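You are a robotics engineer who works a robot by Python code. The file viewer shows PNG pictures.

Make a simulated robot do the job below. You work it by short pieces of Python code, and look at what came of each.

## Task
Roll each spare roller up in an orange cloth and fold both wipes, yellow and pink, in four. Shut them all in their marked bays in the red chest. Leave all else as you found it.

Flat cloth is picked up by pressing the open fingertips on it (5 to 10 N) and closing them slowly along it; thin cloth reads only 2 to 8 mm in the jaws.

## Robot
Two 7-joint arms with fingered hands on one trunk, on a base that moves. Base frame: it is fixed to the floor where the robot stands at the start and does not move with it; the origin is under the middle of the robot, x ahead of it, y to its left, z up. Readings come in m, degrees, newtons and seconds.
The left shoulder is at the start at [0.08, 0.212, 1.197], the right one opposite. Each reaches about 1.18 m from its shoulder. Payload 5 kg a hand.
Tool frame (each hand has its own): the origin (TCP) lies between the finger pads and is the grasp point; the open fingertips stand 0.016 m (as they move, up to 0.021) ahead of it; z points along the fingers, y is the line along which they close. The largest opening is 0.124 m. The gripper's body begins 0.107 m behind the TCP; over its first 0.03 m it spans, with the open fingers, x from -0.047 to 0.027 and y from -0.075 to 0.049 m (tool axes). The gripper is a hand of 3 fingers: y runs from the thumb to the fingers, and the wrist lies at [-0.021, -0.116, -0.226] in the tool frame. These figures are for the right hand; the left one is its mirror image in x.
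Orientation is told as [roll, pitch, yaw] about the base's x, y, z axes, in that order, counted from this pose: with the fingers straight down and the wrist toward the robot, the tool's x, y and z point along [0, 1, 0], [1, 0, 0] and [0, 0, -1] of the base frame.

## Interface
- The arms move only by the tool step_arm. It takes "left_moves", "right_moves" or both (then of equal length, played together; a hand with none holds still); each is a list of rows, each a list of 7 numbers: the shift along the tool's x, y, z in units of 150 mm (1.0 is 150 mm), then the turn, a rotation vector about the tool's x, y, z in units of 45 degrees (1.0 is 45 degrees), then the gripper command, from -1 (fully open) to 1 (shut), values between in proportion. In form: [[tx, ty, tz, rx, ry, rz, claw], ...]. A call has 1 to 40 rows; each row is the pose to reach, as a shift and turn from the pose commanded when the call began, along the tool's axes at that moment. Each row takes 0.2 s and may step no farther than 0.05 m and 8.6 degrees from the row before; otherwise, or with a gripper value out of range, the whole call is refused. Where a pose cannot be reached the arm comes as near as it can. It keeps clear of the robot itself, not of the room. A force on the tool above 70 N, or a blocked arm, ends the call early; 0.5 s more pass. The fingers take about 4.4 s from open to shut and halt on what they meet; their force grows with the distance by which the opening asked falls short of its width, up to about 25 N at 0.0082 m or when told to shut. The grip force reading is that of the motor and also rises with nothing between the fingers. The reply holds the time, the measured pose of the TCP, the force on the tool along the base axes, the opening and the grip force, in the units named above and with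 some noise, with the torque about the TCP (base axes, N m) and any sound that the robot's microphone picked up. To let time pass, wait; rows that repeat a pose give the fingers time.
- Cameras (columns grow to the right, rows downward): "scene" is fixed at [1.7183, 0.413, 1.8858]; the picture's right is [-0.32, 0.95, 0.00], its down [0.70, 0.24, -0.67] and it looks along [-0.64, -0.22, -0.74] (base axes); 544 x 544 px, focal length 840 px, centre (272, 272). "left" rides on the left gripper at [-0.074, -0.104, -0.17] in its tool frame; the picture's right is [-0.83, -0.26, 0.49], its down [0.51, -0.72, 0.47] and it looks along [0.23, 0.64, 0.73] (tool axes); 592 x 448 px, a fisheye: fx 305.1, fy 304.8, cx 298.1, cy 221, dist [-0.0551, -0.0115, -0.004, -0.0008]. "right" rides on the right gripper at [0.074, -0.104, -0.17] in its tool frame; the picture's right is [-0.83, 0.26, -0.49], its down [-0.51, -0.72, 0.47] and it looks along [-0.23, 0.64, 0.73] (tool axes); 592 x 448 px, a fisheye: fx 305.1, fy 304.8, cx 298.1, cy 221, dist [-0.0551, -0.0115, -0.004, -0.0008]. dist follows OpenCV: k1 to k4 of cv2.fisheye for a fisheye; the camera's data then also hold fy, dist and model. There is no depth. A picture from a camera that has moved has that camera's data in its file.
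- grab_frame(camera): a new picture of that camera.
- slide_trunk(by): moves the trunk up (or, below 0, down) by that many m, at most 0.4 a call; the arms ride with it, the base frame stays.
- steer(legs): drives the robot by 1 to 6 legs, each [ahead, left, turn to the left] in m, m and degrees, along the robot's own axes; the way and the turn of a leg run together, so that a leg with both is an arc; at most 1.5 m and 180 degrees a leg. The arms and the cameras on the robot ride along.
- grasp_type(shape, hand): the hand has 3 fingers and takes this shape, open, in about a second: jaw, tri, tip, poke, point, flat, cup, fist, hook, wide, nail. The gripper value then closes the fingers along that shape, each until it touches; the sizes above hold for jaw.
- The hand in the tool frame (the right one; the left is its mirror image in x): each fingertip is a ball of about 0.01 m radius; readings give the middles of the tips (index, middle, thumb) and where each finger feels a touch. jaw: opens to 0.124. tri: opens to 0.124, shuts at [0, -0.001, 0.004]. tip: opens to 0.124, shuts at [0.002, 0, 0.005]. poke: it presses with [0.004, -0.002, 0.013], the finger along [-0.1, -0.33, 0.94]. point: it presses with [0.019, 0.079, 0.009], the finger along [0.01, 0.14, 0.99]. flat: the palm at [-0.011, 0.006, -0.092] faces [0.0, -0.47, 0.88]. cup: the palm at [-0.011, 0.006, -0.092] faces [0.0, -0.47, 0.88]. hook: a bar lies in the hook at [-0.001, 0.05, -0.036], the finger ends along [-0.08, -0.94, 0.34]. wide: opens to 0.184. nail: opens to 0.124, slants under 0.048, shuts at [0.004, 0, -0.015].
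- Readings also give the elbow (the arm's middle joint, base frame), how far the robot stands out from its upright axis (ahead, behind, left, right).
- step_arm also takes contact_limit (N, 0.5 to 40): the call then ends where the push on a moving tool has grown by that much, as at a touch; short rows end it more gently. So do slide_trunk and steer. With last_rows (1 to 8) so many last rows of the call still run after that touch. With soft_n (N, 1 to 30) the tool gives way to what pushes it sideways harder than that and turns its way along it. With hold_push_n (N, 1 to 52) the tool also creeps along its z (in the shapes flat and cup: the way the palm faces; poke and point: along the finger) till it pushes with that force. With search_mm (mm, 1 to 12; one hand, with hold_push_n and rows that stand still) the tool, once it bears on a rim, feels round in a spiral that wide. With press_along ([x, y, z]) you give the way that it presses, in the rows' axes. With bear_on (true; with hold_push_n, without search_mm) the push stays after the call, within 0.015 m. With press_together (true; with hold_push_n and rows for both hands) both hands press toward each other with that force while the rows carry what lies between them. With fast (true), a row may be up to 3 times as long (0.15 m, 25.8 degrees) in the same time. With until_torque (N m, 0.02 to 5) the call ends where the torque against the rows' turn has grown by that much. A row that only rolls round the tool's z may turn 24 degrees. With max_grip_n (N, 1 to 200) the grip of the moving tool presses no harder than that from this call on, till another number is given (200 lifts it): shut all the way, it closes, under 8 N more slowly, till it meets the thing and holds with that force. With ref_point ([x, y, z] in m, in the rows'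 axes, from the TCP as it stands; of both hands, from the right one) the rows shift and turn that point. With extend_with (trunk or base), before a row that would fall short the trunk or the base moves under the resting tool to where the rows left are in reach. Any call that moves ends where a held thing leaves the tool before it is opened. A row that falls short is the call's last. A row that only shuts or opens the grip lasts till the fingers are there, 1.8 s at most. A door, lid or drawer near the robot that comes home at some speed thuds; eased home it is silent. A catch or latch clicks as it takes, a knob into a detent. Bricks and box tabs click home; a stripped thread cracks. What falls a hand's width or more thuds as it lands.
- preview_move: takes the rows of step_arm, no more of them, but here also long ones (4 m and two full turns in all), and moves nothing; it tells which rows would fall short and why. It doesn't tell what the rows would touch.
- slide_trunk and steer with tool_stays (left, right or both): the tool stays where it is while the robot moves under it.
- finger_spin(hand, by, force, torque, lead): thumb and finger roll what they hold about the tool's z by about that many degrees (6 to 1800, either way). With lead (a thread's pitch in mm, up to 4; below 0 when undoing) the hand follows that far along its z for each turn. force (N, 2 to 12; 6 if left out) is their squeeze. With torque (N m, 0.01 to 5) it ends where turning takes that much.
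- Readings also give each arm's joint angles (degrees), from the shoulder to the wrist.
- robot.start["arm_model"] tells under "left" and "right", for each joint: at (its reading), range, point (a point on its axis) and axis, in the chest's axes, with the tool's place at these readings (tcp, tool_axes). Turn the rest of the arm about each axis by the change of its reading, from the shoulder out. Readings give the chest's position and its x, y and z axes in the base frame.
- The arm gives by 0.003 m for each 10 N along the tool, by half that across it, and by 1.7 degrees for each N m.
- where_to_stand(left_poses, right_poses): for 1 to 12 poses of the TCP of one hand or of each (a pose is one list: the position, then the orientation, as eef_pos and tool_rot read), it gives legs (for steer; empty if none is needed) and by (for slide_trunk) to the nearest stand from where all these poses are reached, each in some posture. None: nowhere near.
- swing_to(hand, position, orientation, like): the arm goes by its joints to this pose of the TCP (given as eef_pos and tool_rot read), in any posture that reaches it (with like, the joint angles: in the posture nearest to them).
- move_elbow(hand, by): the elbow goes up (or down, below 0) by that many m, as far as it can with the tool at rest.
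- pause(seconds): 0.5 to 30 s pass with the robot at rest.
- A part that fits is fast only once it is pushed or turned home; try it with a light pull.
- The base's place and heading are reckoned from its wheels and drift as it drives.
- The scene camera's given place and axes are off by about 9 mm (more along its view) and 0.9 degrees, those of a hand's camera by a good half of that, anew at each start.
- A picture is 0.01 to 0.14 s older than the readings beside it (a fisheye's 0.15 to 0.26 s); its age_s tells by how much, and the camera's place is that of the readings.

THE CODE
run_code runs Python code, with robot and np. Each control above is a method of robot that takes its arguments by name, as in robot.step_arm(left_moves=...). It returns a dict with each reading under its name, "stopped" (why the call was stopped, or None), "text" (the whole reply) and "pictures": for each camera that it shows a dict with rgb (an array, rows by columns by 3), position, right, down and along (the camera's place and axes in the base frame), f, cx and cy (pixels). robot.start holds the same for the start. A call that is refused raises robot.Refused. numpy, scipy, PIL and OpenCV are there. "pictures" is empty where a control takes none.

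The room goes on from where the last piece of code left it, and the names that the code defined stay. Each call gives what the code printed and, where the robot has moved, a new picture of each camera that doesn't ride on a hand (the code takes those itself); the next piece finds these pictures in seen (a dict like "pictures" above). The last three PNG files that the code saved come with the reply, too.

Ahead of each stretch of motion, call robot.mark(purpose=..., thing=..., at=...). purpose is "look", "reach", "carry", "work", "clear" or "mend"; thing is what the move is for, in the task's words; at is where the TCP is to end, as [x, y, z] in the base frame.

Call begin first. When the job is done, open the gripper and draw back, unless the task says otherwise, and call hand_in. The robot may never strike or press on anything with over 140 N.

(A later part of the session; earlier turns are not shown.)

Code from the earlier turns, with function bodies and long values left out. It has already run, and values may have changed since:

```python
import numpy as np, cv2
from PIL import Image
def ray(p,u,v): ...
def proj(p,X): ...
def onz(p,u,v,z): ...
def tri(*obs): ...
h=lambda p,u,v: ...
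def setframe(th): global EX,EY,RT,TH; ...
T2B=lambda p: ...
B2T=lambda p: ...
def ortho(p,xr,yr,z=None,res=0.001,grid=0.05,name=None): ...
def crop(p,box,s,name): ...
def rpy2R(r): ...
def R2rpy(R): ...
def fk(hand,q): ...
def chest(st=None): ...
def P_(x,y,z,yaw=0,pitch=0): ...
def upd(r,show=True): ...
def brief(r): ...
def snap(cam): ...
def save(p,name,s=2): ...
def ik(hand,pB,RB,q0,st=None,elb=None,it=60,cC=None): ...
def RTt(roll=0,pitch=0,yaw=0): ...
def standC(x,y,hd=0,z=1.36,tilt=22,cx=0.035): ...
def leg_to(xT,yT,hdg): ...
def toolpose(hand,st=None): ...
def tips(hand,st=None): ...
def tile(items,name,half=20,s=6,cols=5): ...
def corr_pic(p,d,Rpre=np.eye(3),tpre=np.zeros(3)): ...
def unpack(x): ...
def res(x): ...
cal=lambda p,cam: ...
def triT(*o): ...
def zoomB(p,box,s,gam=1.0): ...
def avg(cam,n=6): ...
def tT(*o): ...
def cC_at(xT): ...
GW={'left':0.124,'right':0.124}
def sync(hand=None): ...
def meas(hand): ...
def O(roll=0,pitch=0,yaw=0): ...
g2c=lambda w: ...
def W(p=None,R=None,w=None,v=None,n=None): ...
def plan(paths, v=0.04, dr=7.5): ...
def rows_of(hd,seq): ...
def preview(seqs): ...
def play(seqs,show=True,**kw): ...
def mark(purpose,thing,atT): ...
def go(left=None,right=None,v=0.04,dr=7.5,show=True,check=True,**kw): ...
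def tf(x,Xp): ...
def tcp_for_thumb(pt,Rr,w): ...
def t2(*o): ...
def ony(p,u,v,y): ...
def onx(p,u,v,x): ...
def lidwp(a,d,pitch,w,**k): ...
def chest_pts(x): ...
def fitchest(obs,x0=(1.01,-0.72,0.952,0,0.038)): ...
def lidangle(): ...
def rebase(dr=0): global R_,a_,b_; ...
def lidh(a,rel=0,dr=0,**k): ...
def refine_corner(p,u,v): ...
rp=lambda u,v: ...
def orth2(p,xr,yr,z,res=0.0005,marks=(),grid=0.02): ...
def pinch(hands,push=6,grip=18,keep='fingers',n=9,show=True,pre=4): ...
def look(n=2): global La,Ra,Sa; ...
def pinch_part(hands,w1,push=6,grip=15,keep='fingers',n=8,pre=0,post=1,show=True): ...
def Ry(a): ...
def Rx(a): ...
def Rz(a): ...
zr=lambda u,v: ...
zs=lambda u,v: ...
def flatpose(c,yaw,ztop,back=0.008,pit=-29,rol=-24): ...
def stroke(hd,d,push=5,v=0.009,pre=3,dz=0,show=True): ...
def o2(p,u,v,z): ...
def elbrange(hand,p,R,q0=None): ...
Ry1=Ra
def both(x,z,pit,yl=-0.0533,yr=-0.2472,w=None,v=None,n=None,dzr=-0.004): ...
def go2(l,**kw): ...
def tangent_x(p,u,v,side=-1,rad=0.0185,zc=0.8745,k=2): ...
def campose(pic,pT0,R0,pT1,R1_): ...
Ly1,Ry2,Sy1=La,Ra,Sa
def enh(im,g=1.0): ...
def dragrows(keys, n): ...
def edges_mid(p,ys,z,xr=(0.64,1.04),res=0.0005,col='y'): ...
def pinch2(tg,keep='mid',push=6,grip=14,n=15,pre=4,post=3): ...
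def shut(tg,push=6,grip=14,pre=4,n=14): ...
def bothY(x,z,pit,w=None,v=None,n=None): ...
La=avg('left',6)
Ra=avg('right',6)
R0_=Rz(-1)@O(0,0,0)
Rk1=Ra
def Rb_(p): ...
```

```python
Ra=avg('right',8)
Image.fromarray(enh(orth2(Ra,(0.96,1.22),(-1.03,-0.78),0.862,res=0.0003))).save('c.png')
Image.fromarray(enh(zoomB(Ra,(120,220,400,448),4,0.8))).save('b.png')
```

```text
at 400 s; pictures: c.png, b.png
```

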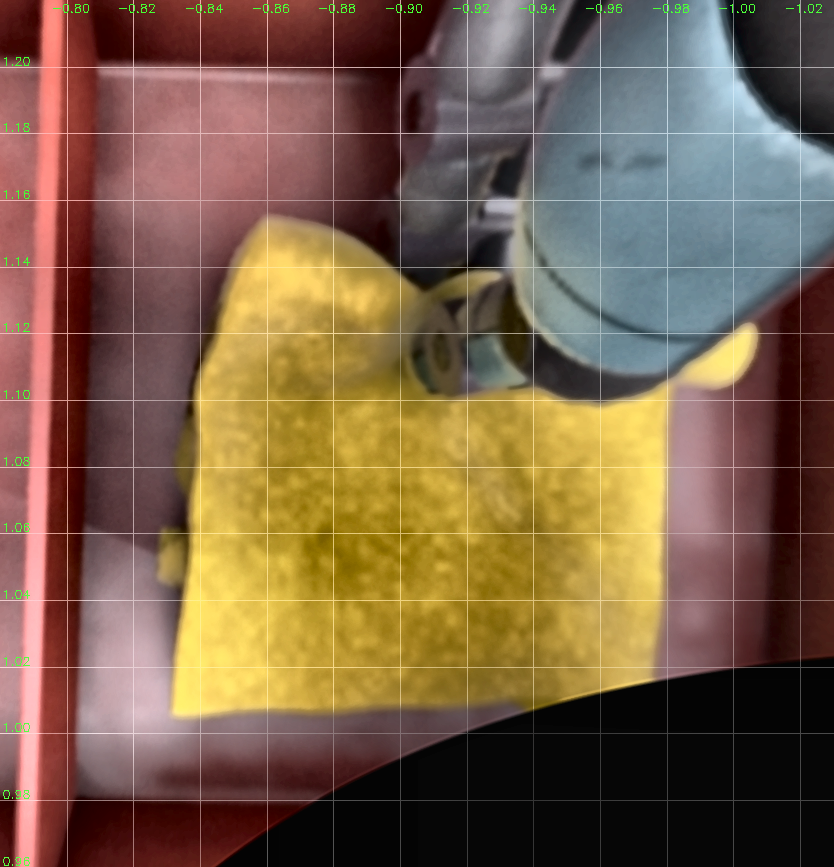

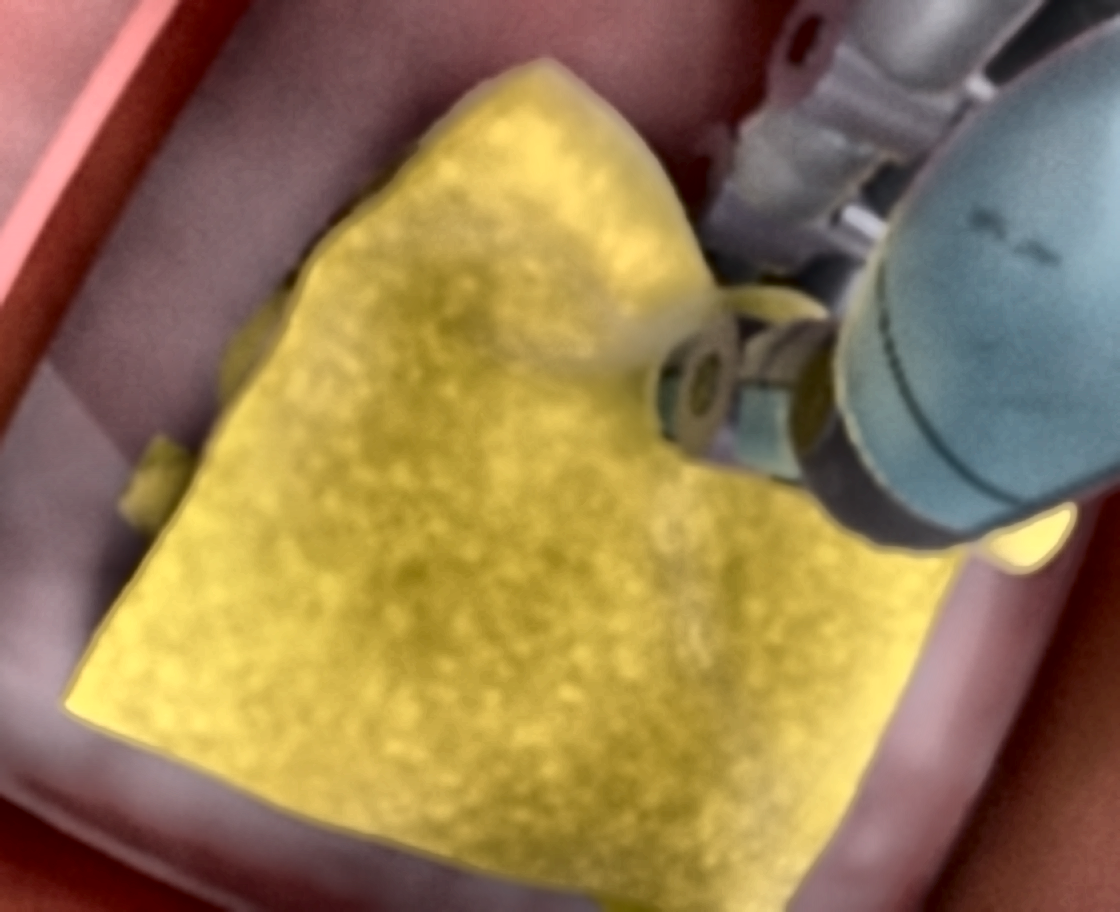

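```python
mark('mend','yellow wipe',(1.127,-0.907,0.884))
sync('right')
def layin(zend=0.882):
    return [W((0.965,-0.907,1.045),Rb_(0),v=0.014),W((1.015,-0.907,1.012),Rb_(2),v=0.014),W((1.062,-0.907,0.968),Rb_(6),v=0.014),W((1.098,-0.907,0.925),Rb_(11),v=0.012)]
r=go(right=[W((1.105,-0.907,0.94),Rb_(10),v=0.018),W((1.06,-0.907,1.04),Rb_(3),v=0.025),W((1.0,-0.907,1.10),Rb_(0),v=0.025),W((0.93,-0.907,1.095),Rb_(0),v=0.02),W((0.922,-0.907,1.068),Rb_(0),v=0.012)]+layin(),max_grip_n=14)
look();Rk2=Ra
```

```text
t=407.6 stopped=None
 left: T[ 0.7499 -0.0705  0.9648] rpyT[ -0.4   0.1 -14.9] F_T[-0.2 -0.2  0.5] w=0.0402 gf=0.0 elbT[0.267 0.194 1.288] q=[-23.4, 81.4, 16.3, 125.9, 56.8, -44.3, 27.1]
 right: T[ 1.0984 -0.907   0.925 ] rpyT[-0.1 11.1 -0.9] F_T[0.5 0.8 0.2] w=0.0 gf=13.8 elbT[ 0.595 -1.017  1.19 ] q=[71.6, 44.4, -58.9, 66.4, 58.9, -64.4, 18.9]
  | right joints allow a turn about the tool's z of: [110.0, -60.0]
  | stops so far: 2
   right meas-cmd mm [0.4 0.  0. ] deg 0.2 rows 35
at 408 s; pictures: scene, a.png, b.png
```

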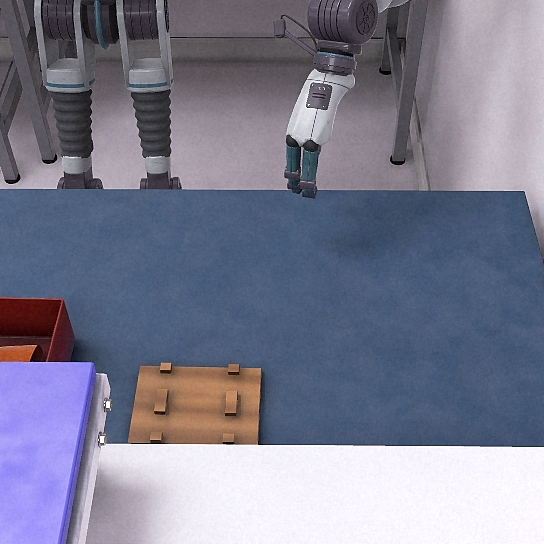

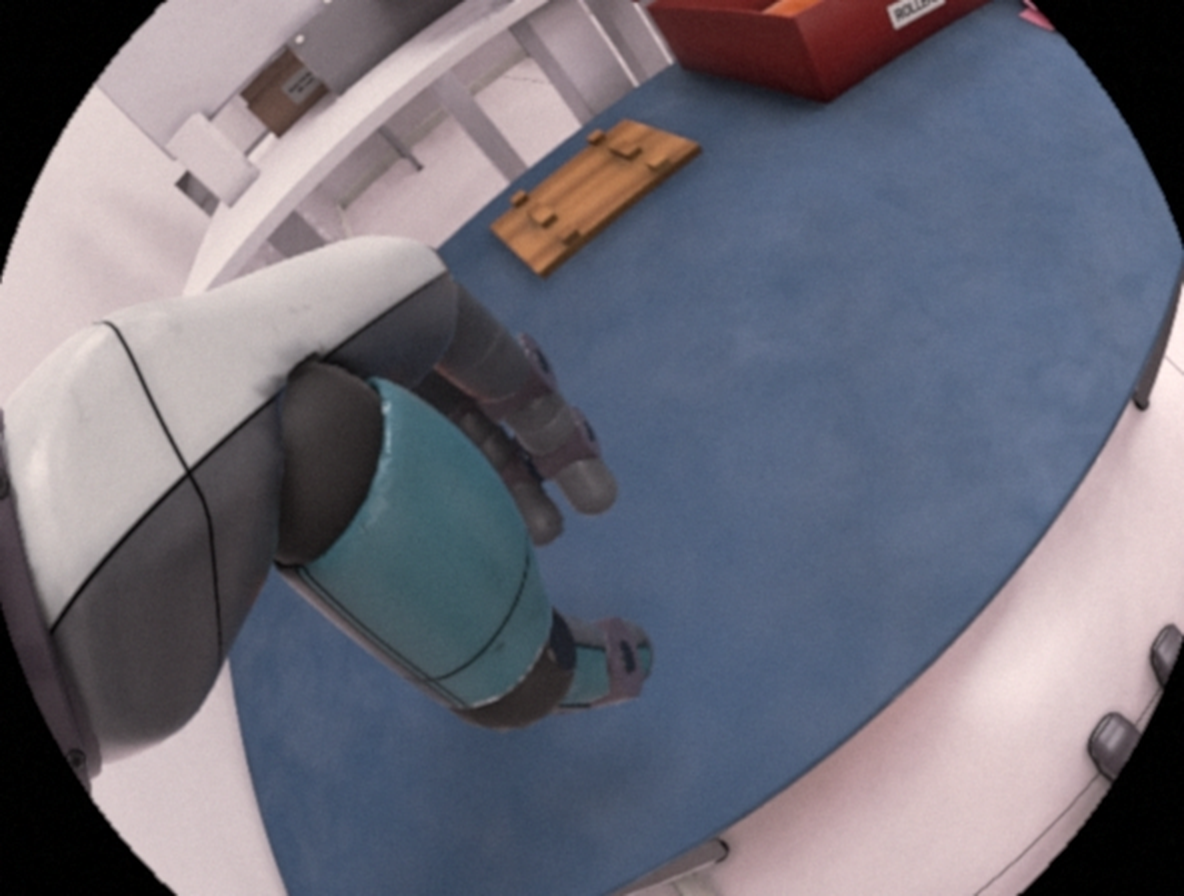

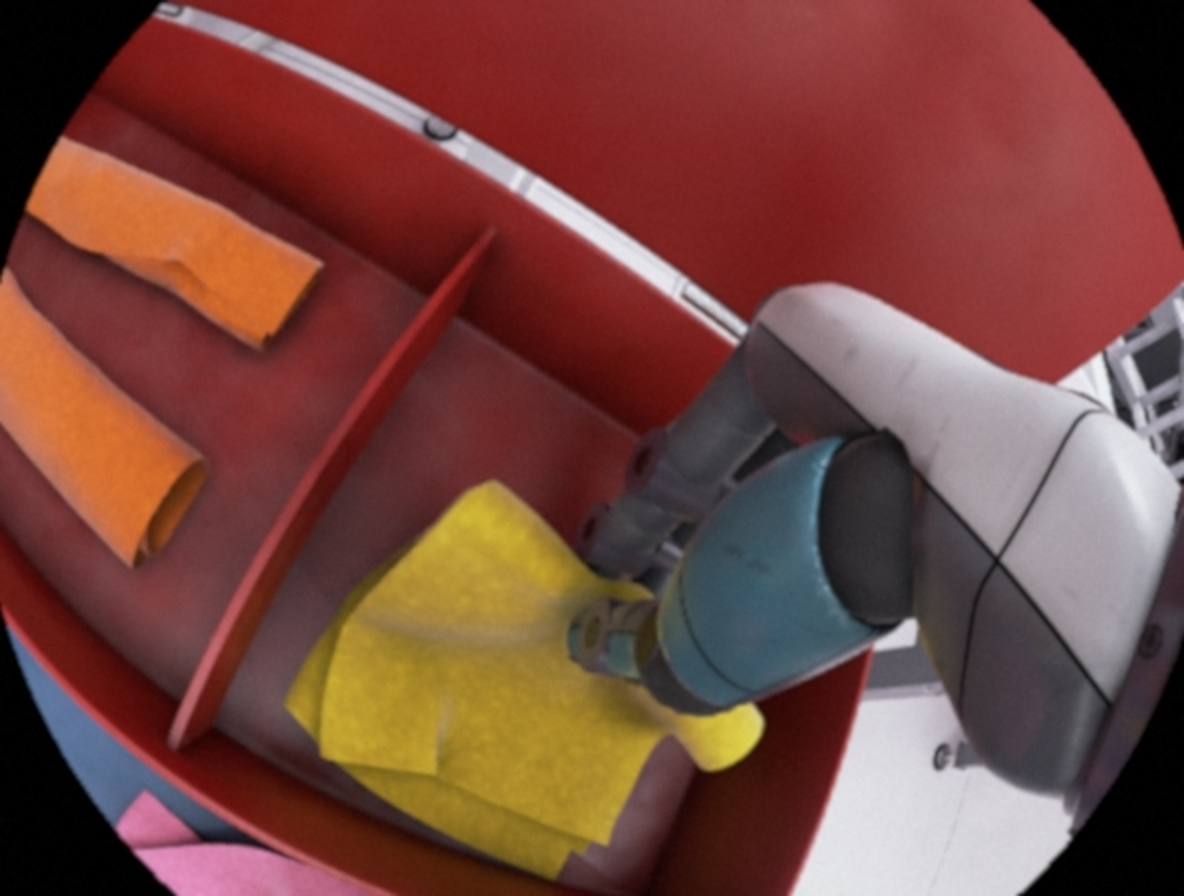

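```python
r=go(right=[W((1.119,-0.907,0.902),Rb_(14),v=0.007),W((1.127,-0.907,0.884),Rb_(15),v=0.005)],max_grip_n=14,contact_limit=3)
Ra=avg('right',6);save(Ra,'b.png')
Image.fromarray(enh(orth2(Ra,(0.96,1.22),(-1.03,-0.78),0.862,res=0.0003))).save('c.png')
```

```text
t=410.6 stopped=None
 left: T[ 0.7499 -0.0702  0.9645] rpyT[ -0.4   0.1 -14.9] F_T[ 0.3 -0.3  0.5] w=0.0402 gf=0.1 elbT[0.267 0.193 1.286] q=[-23.4, 81.2, 16.6, 125.9, 56.8, -44.4, 27.0]
 right: T[ 1.1271 -0.9072  0.8839] rpyT[-0.3 15.4 -1. ] F_T[0.5 0.9 0.5] w=0.0 gf=14.2 elbT[ 0.637 -0.966  1.186] q=[74.5, 36.7, -60.7, 50.9, 61.2, -63.8, 11.6]
  | right joints allow a turn about the tool's z of: [80.0, -40.0]
  | stops so far: 2
   right meas-cmd mm [ 0.1 -0.2 -0.1] deg 0.5 rows 9
at 411 s; pictures: scene, b.png, c.png
```

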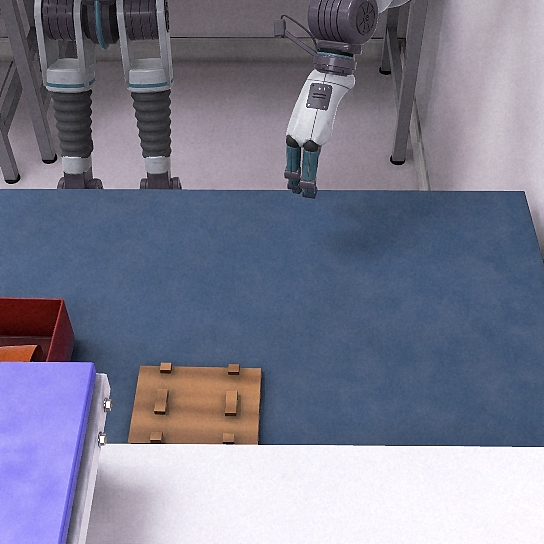

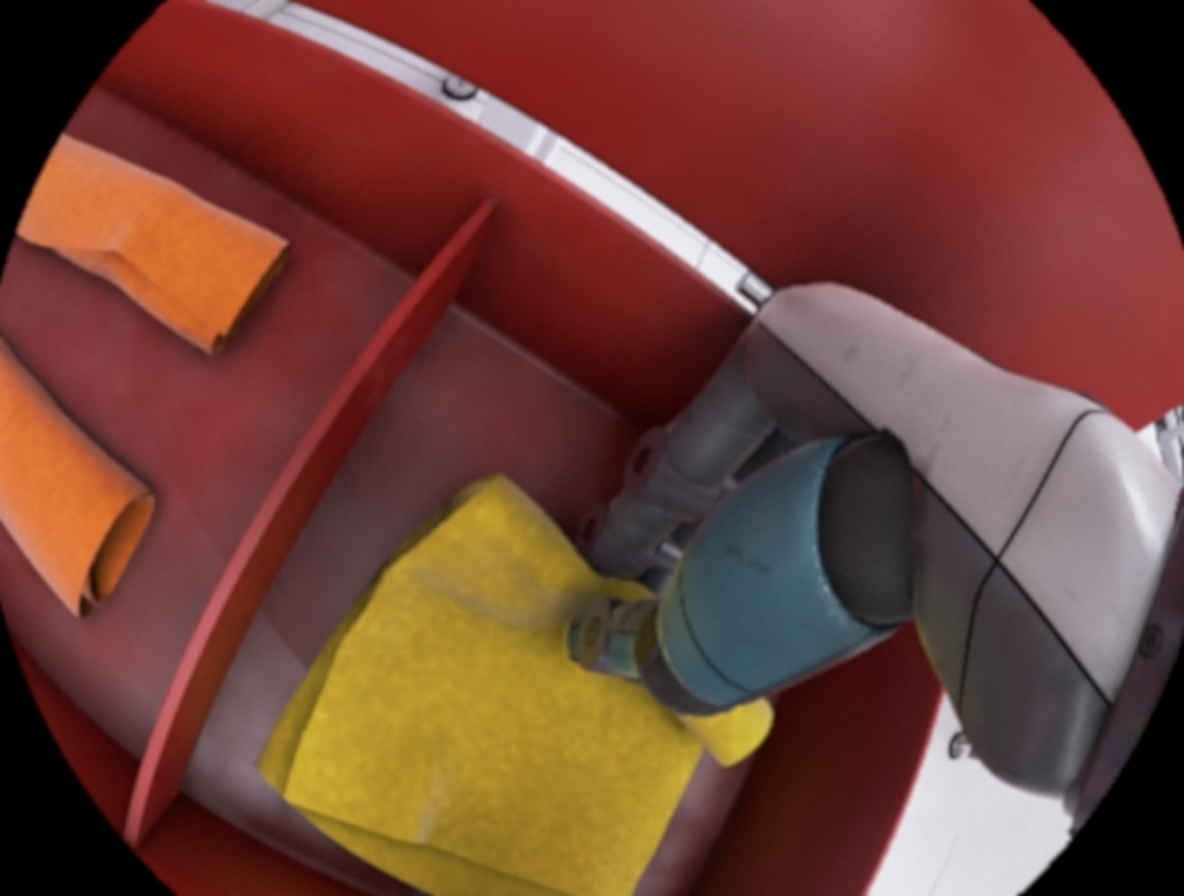

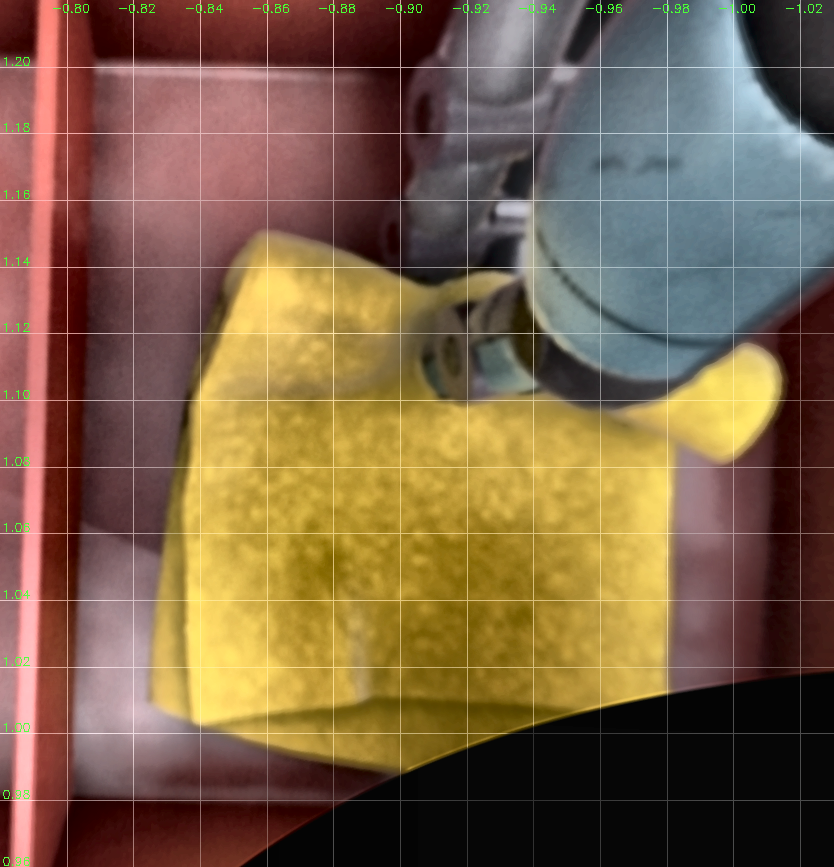

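```python
mark('clear','yellow wipe',(1.10,-0.907,1.0))
def Ry_(yaw,p): return Rz(yaw)@O(0,p,0)
GW['right']=0.004
r=go(right=[W((1.127,-0.907,0.885),Ry_(6,8),w=0.018,n=4),W((1.141,-0.908,0.893),Ry_(9,-10),w=0.022,v=0.006),W((1.154,-0.909,0.906),Ry_(9,-24),w=0.024,v=0.007),W((1.152,-0.909,0.945),Ry_(6,-20),w=0.03,v=0.014),W((1.10,-0.907,1.0),Ry_(0,0),w=0.045,v=0.025)])
Ra=avg('right',6);save(Ra,'b.png')
Image.fromarray(enh(orth2(Ra,(0.96,1.22),(-1.03,-0.78),0.865,res=0.0003))).save('c.png')
```

```text
t=414.3 stopped=None
 left: T[ 0.7495 -0.0702  0.9644] rpyT[ -0.4   0.1 -14.9] F_T[-0.2 -0.4  0.6] w=0.0402 gf=0.1 elbT[0.267 0.193 1.287] q=[-23.4, 81.3, 16.4, 125.9, 56.8, -44.3, 27.1]
 right: T[ 1.0995 -0.9071  1.0004] rpyT[-0.1  0.3 -0.2] F_T[ 0.4  0.7 -0.1] w=0.0435 gf=0.1 elbT[ 0.561 -1.052  1.195] q=[68.9, 49.8, -52.5, 78.7, 53.3, -61.8, 23.7]
  | right joints allow a turn about the tool's z of: [140.0, -90.0]
  | stops so far: 2
   right meas-cmd mm [-0.5 -0.1  0.4] deg 0.4 rows 16
at 414 s; pictures: scene, b.png, c.png
```

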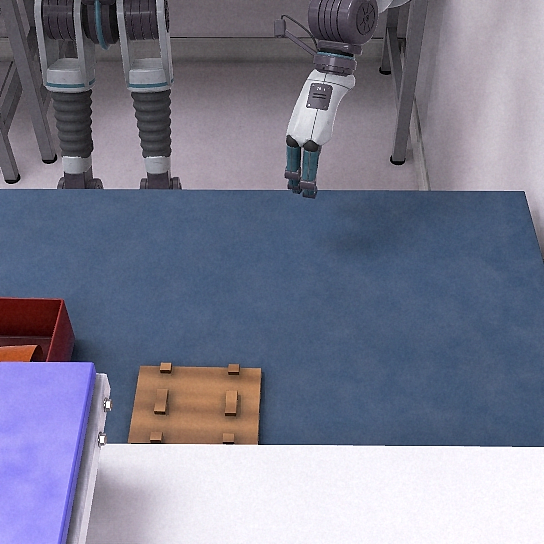

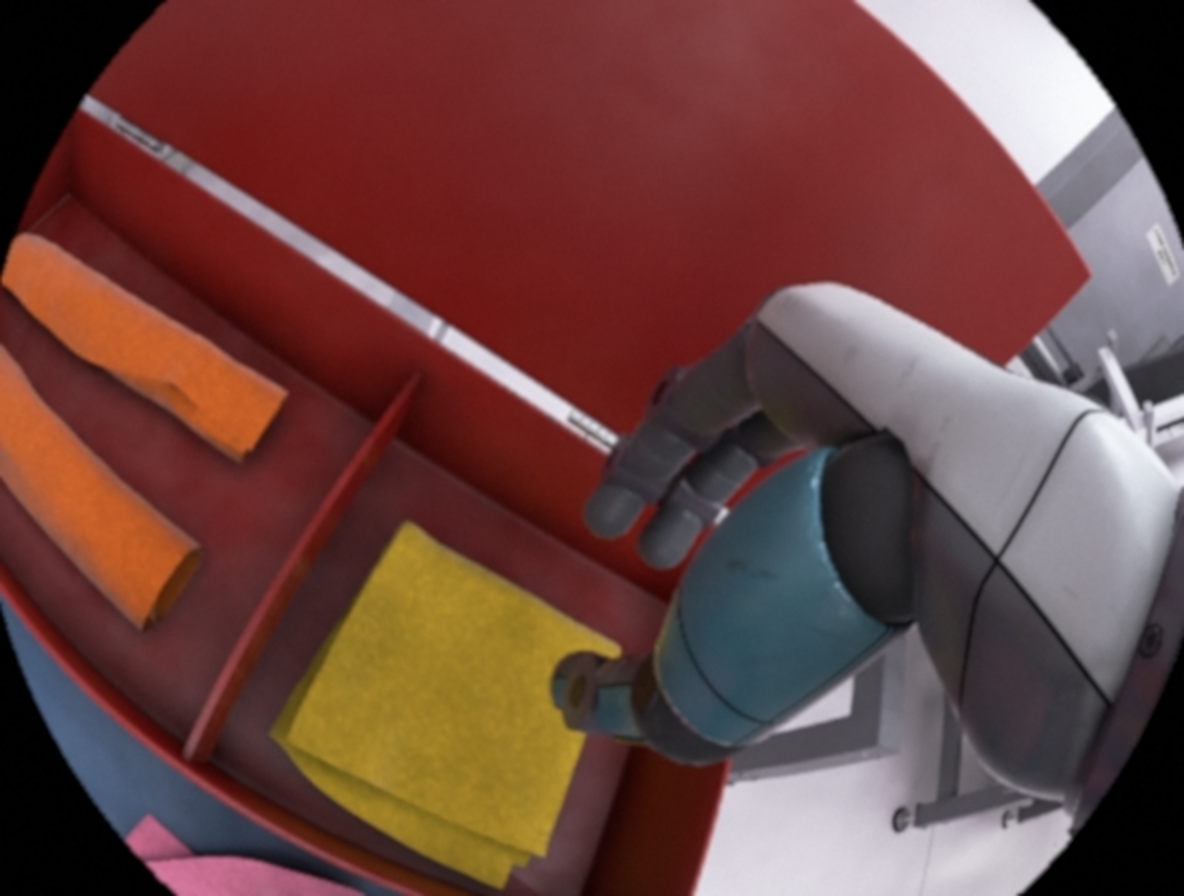

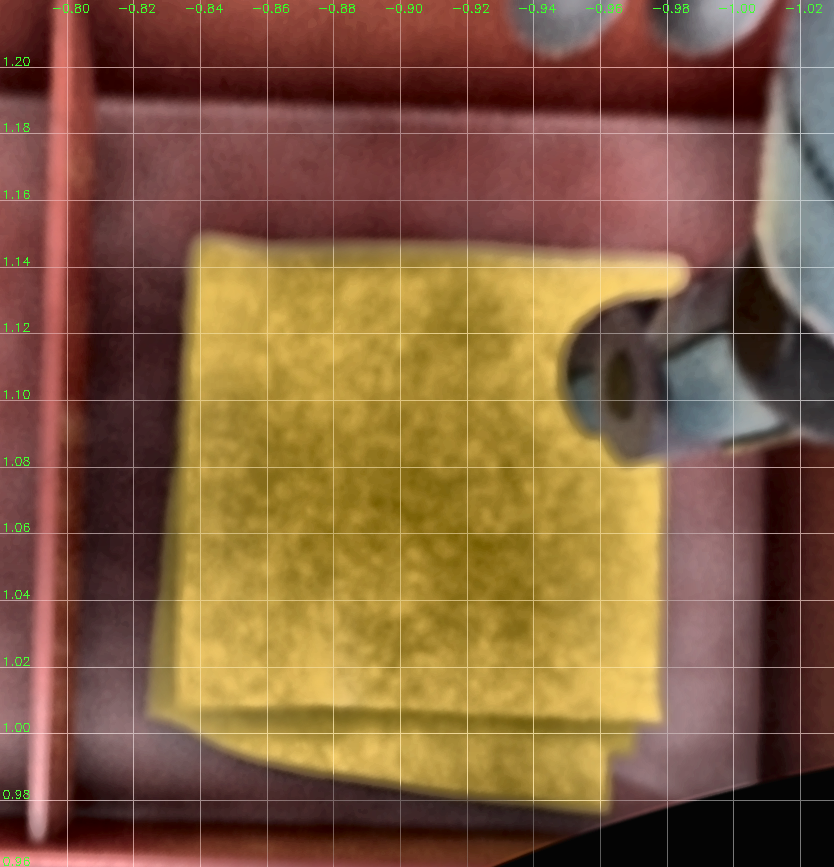

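```python
ims=[orth2(p,(0.68,1.0),(-1.04,-0.72),0.865,res=0.0008,grid=0.04) for p in (Ry1,Ly1,Ry2,Rk1)]
extra=[]
for k in ['R4','R5','R6','R7','R8','R9','R10','R11','R12','R13','R0']:
    p=globals()[k];uv=proj(p,T2B([0.85,-0.87,0.87]));print(k,np.round(B2T(p['position']),2),np.round(uv))
Image.fromarray(np.vstack([np.hstack(ims[:2]),np.hstack(ims[2:])])).save('c.png')
```

```text
R4 [ 0.76 -0.51  0.97] [501. 464.]
R5 [ 0.81 -0.5   1.  ] [506. 495.]
R6 [ 0.79 -0.64  1.05] [394. 528.]
R7 [ 0.82 -0.64  1.02] [426. 528.]
R8 [ 0.83 -0.64  1.08] [379. 543.]
R9 [ 1.01 -0.65  1.28] [257. 553.]
R10 [ 1.1  -0.65  1.32] [233. 541.]
R11 [ 1.1  -0.65  1.32] [232. 542.]
R12 [ 1.25 -0.66  1.33] [214. 504.]
R13 [ 1.27 -0.65  1.35] [211. 500.]
R0 [ 0.54 -0.41  1.18] [419. 224.]
at 414 s; pictures: c.png
```

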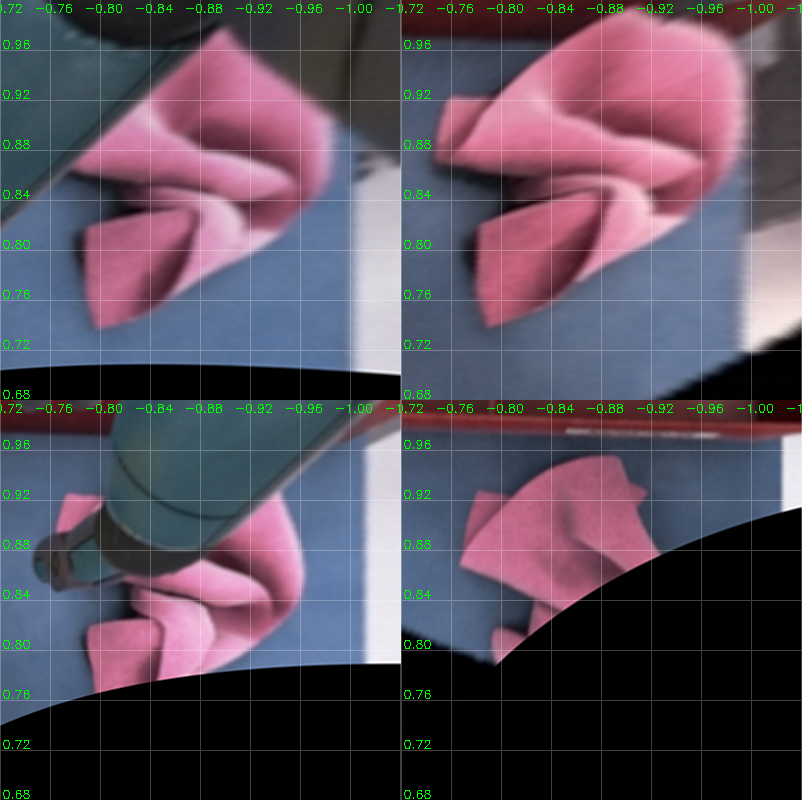

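```python
for hd,p,R in [('left',(0.755,-0.80,0.872),Ry_(-60,0)),('left',(0.755,-0.80,0.872),Ry_(-30,0)),('right',(0.912,-0.787,0.87),Ry_(70,0)),('right',(0.70,-0.80,0.87),Ry_(10,0)),('right',(0.70,-0.50,0.87),Ry_(10,0))]:
    elbrange(hd,p,R)
mark('reach','pink wipe',(0.91,-0.79,0.99))
r=go(left=[W((0.76,-0.30,0.975),Ry_(-30,0),w=0.03),W((0.755,-0.55,0.975),Ry_(-45,0),w=0.02),W((0.75,-0.66,0.965),Ry_(-50,0))],
     right=[W((1.04,-0.89,1.02),Ry_(20,0)),W((0.95,-0.85,1.015),Ry_(55,0)),W((0.915,-0.82,0.99),Ry_(70,0))],v=0.045)
look(4);Lp1,Rp1=La,Ra
Image.fromarray(np.hstack([orth2(p,(0.70,1.0),(-1.02,-0.72),0.86,res=0.0005,grid=0.02) for p in (La,Ra)])).save('c.png')
```

```text
left (0.755, -0.8, 0.872) elb[ 0.69 -0.05  1.44] err758 mg0(j1) | elb[ 0.69 -0.05  1.44] err731 mg0(j1) | elb[ 0.69 -0.05  1.44] err665 mg0(j1) | elb[ 0.69 -0.05  1.44] err601 mg0(j1)
left (0.755, -0.8, 0.872) elb[ 0.69 -0.05  1.44] err820 mg0(j1) | elb[ 0.69 -0.05  1.44] err797 mg0(j1) | elb[ 0.69 -0.05  1.44] err733 mg0(j1) | elb[ 0.69 -0.05  1.44] err670 mg0(j1)
right (0.912, -0.787, 0.87) elb[ 0.57 -0.62  0.99] err32 mg0(j6) | elb[ 0.5  -0.76  0.94] err0 mg5(j6) | elb[ 0.46 -0.97  1.  ] err0 mg30(j6) | elb[ 0.5  -1.09  1.19] err0 mg54(j4)
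right (0.7, -0.8, 0.87) elb[ 0.41 -0.54  0.93] err161 mg0(j2) | elb[ 0.27 -0.61  0.89] err0 mg10(j2) | elb[ 0.2  -1.05  1.03] err0 mg11(j4) | elb[ 0.36 -1.17  1.29] err0 mg11(j4)
right (0.7, -0.5, 0.87) elb[ 0.2 -0.6  0.9] err0 mg11(j2) | elb[ 0.38 -0.9   0.93] err0 mg12(j4) | elb[ 0.49 -0.96  1.02] err0 mg12(j4) | elb[ 0.59 -0.98  1.13] err0 mg12(j4)
PREVIEW: left hand would fall short: row 11, 12, 13, 14 (row 11: joint 1, 2 at its end (1 is at the shoulder); short by 0.008 m and 0.0 degrees; another posture of the arm reaches the last pose; with extend_with the robot looks for a place from which the rows are in reach)
left fingertips at the last pose, as now bent (base frame): [[0.926, -0.439, 0.962], [0.941, -0.419, 0.962], [0.881, -0.399, 0.964]]
right fingertips at the last pose, as now bent (base frame): [[1.106, -0.488, 0.986], [1.131, -0.489, 0.986], [1.111, -0.553, 0.988]]
at 414 s; pictures: scene, a.png, b.png, c.png
```

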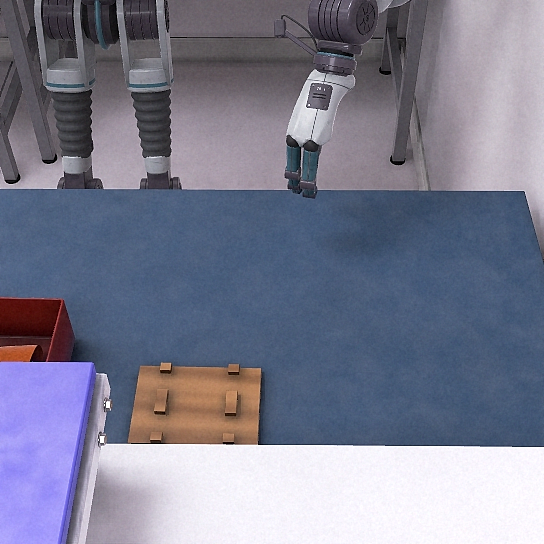

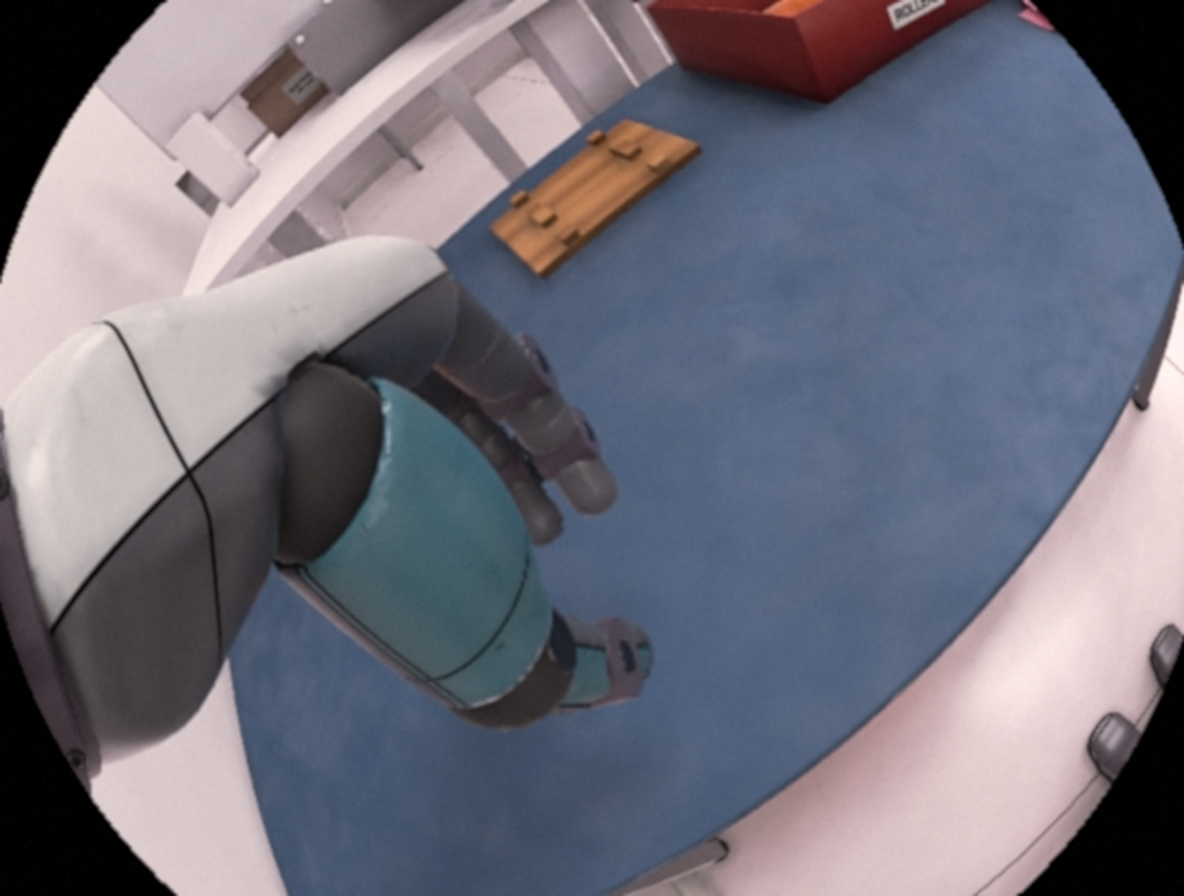

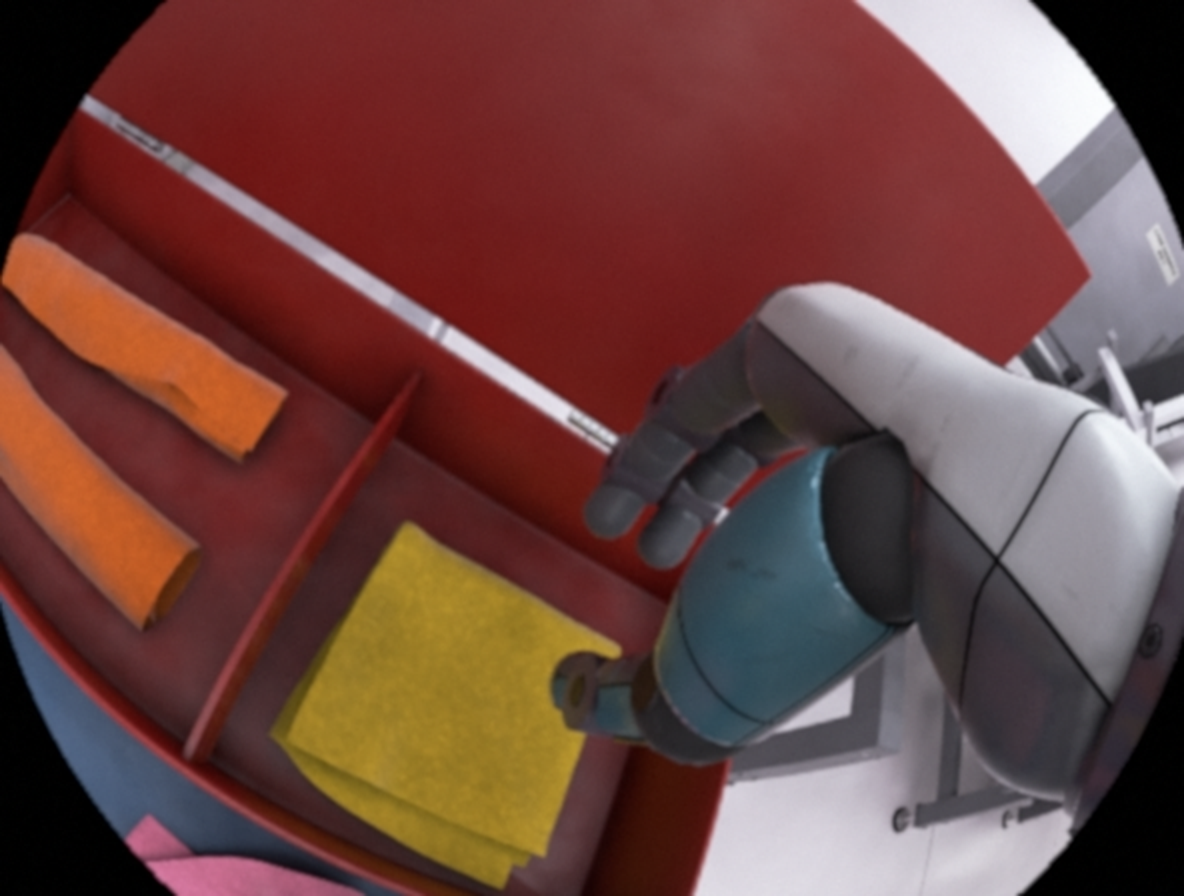

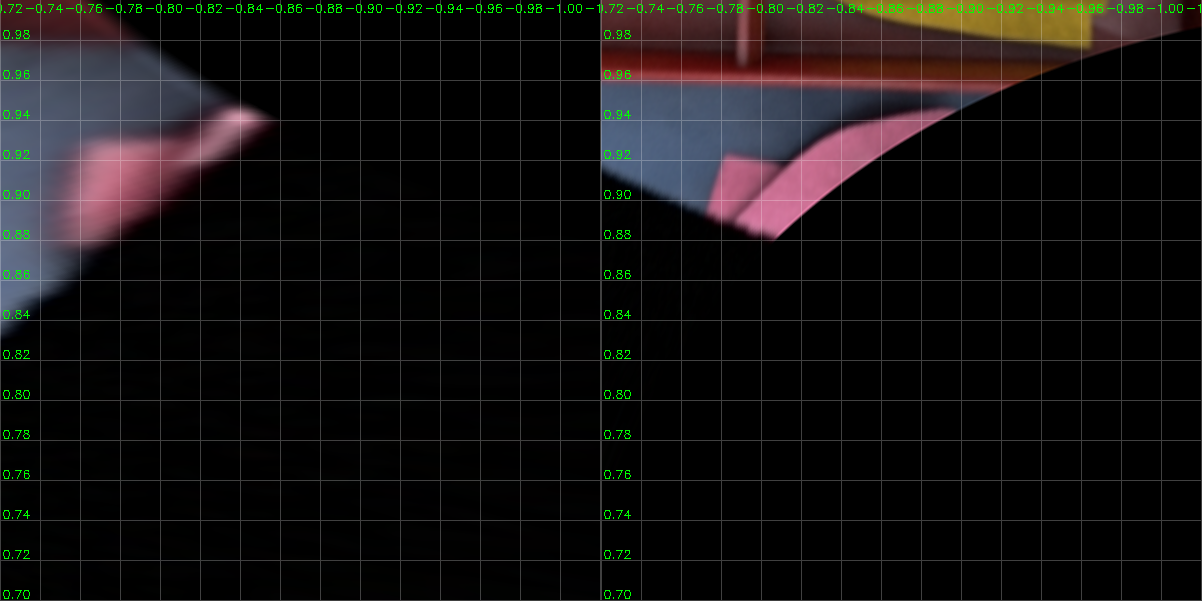

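```python
upd(robot.move_elbow(hand='left',by=-0.24));sync()
for hd,p,R in [('left',(0.755,-0.80,0.872),Ry_(-60,0)),('left',(0.755,-0.80,0.872),Ry_(-30,0))]:
    elbrange(hd,p,R,q0=[50,10,-60,100,20,-80,20])
r=go(left=[W((0.76,-0.30,0.975),Ry_(-30,0),w=0.03),W((0.755,-0.55,0.975),Ry_(-45,0),w=0.02),W((0.75,-0.66,0.965),Ry_(-50,0))],
     right=[W((1.04,-0.89,1.02),Ry_(20,0)),W((0.95,-0.85,1.015),Ry_(55,0)),W((0.915,-0.82,0.99),Ry_(70,0))],v=0.045)
look(4);Lp1,Rp1=La,Ra
Image.fromarray(np.hstack([orth2(p,(0.70,1.0),(-1.02,-0.72),0.86,res=0.0005,grid=0.02) for p in (La,Ra)])).save('c.png')
```

```text
t=416.5 stopped=None
 left: T[ 0.7497 -0.0704  0.9649] rpyT[ -0.4   0.  -14.9] F_T[ 0.2 -0.4  0.6] w=0.0405 gf=0.0 elbT[0.236 0.085 1.051] q=[-1.4, 48.8, 16.3, 125.9, 53.6, -74.1, 3.5]
 right: T[ 1.1    -0.9071  0.9999] rpyT[-0.1  0.4 -0.2] F_T[0.4 0.5 0. ] w=0.0444 gf=0.1 elbT[ 0.562 -1.051  1.195] q=[69.0, 49.7, -52.6, 78.5, 53.4, -61.9, 23.5]
  | stops so far: 2
left (0.755, -0.8, 0.872) elb[ 0.52 -0.32  0.95] err0 mg22(j2) | elb[ 0.59 -0.28  0.99] err0 mg27(j2) | elb[ 0.63 -0.26  1.04] err0 mg30(j2) | elb[ 0.68 -0.25  1.11] err0 mg31(j2)
left (0.755, -0.8, 0.872) elb[ 0.51 -0.34  0.95] err0 mg20(j2) | elb[ 0.58 -0.3   0.99] err0 mg25(j2) | elb[ 0.62 -0.29  1.02] err0 mg26(j2) | elb[ 0.67 -0.28  1.09] err0 mg27(j2)
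t=420.5 stopped=None
 left: T[ 0.747  -0.6599  0.9628] rpyT[  0.2   0.  -50.2] F_T[-0.1 -0.3  0.5] w=0.0207 gf=0.1 elbT[ 0.535 -0.209  0.962] q=[43.0, 12.1, -51.9, 119.5, 26.8, -89.1, 15.9]
 right: T[ 0.9153 -0.8209  0.9899] rpyT[ 0.   0.1 70.2] F_T[0.2 0.6 0.1] w=0.0447 gf=0.1 elbT[ 0.486 -1.104  1.197] q=[60.3, 59.5, -49.4, 94.2, 96.9, -67.8, -48.1]
  | left joints allow a turn about the tool's z of: [220.0, -90.0]
  | right joints allow a turn about the tool's z of: [190.0, -140.0]
  | stops so far: 2
   left meas-cmd mm [-3.   0.1 -2.2] deg 0.3 rows 14
   right meas-cmd mm [ 0.3 -0.9 -0.1] deg 0.2 rows 14
at 420 s; pictures: scene, a.png, b.png, c.png
```

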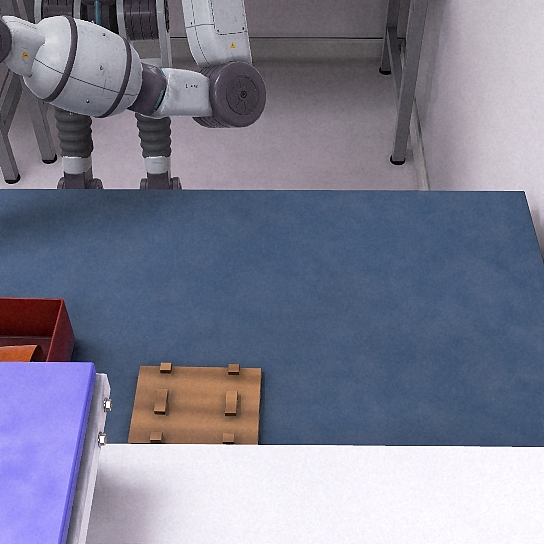

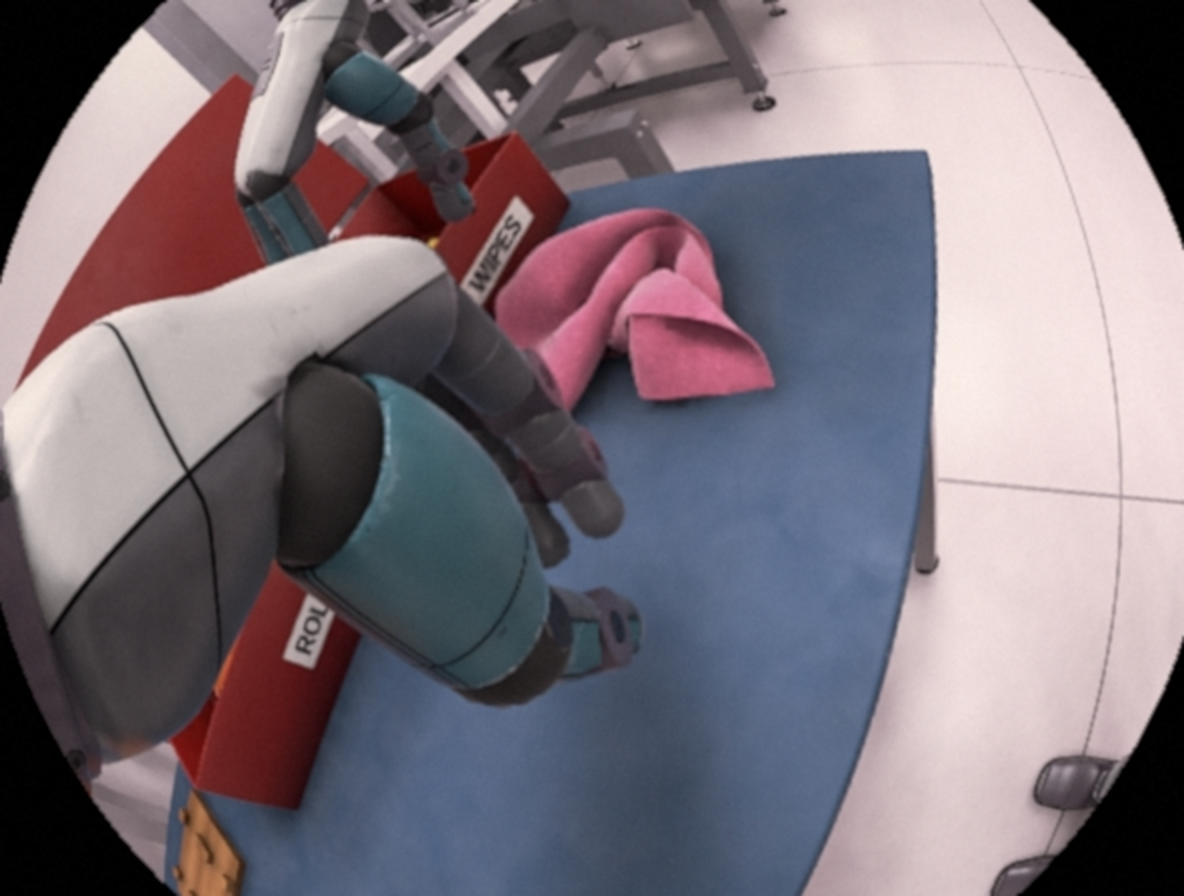

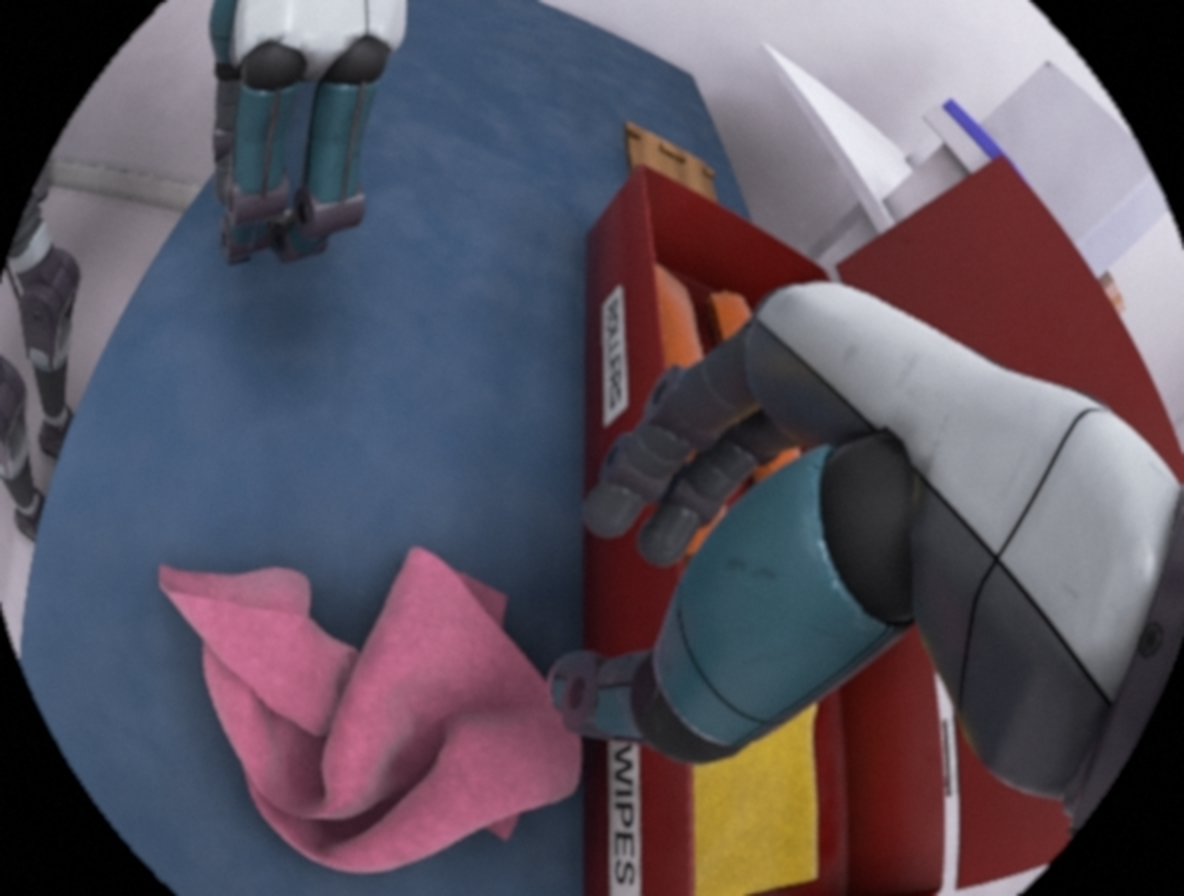

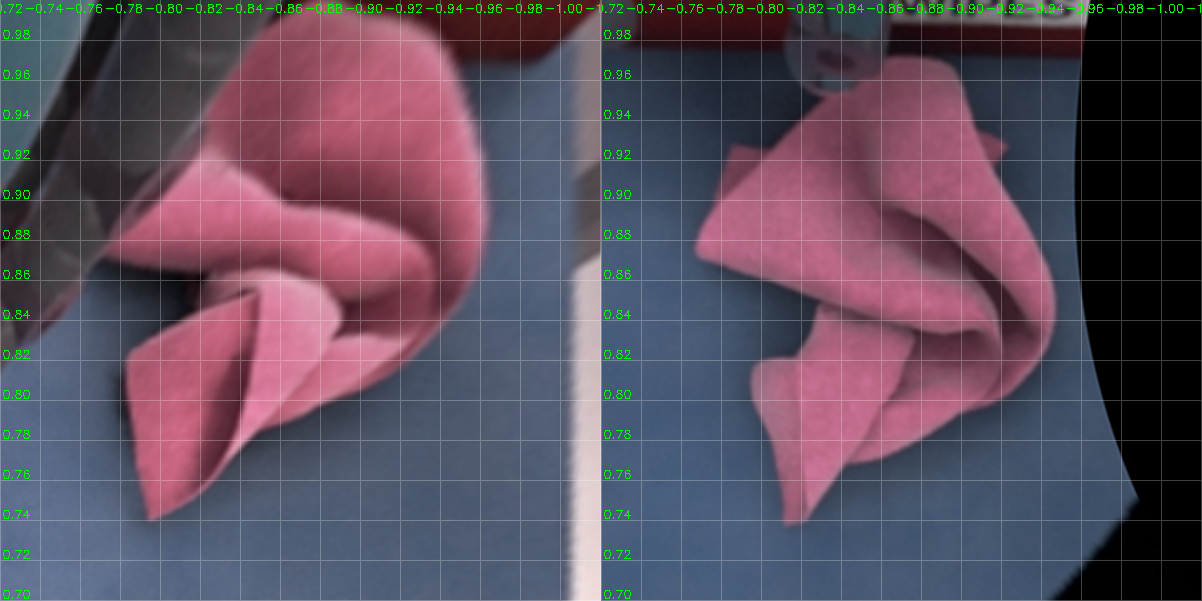

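```python
La=avg('left',10);Ra=avg('right',10);Lp1,Rp1=La,Ra
Image.fromarray(enh(zoomB(La,(235,90,405,220),6,0.9))).save('a.png')
Image.fromarray(enh(zoomB(Ra,(65,260,305,445),4,0.9))).save('b.png')
Image.fromarray(np.hstack([enh(zoomB(Ly1,(405,0,535,85),5,0.9))[:420],enh(zoomB(Ry1,(395,295,495,400),4,0.9))[:420]])).save('c.png')
```

```text
at 420 s; pictures: a.png, b.png, c.png
```

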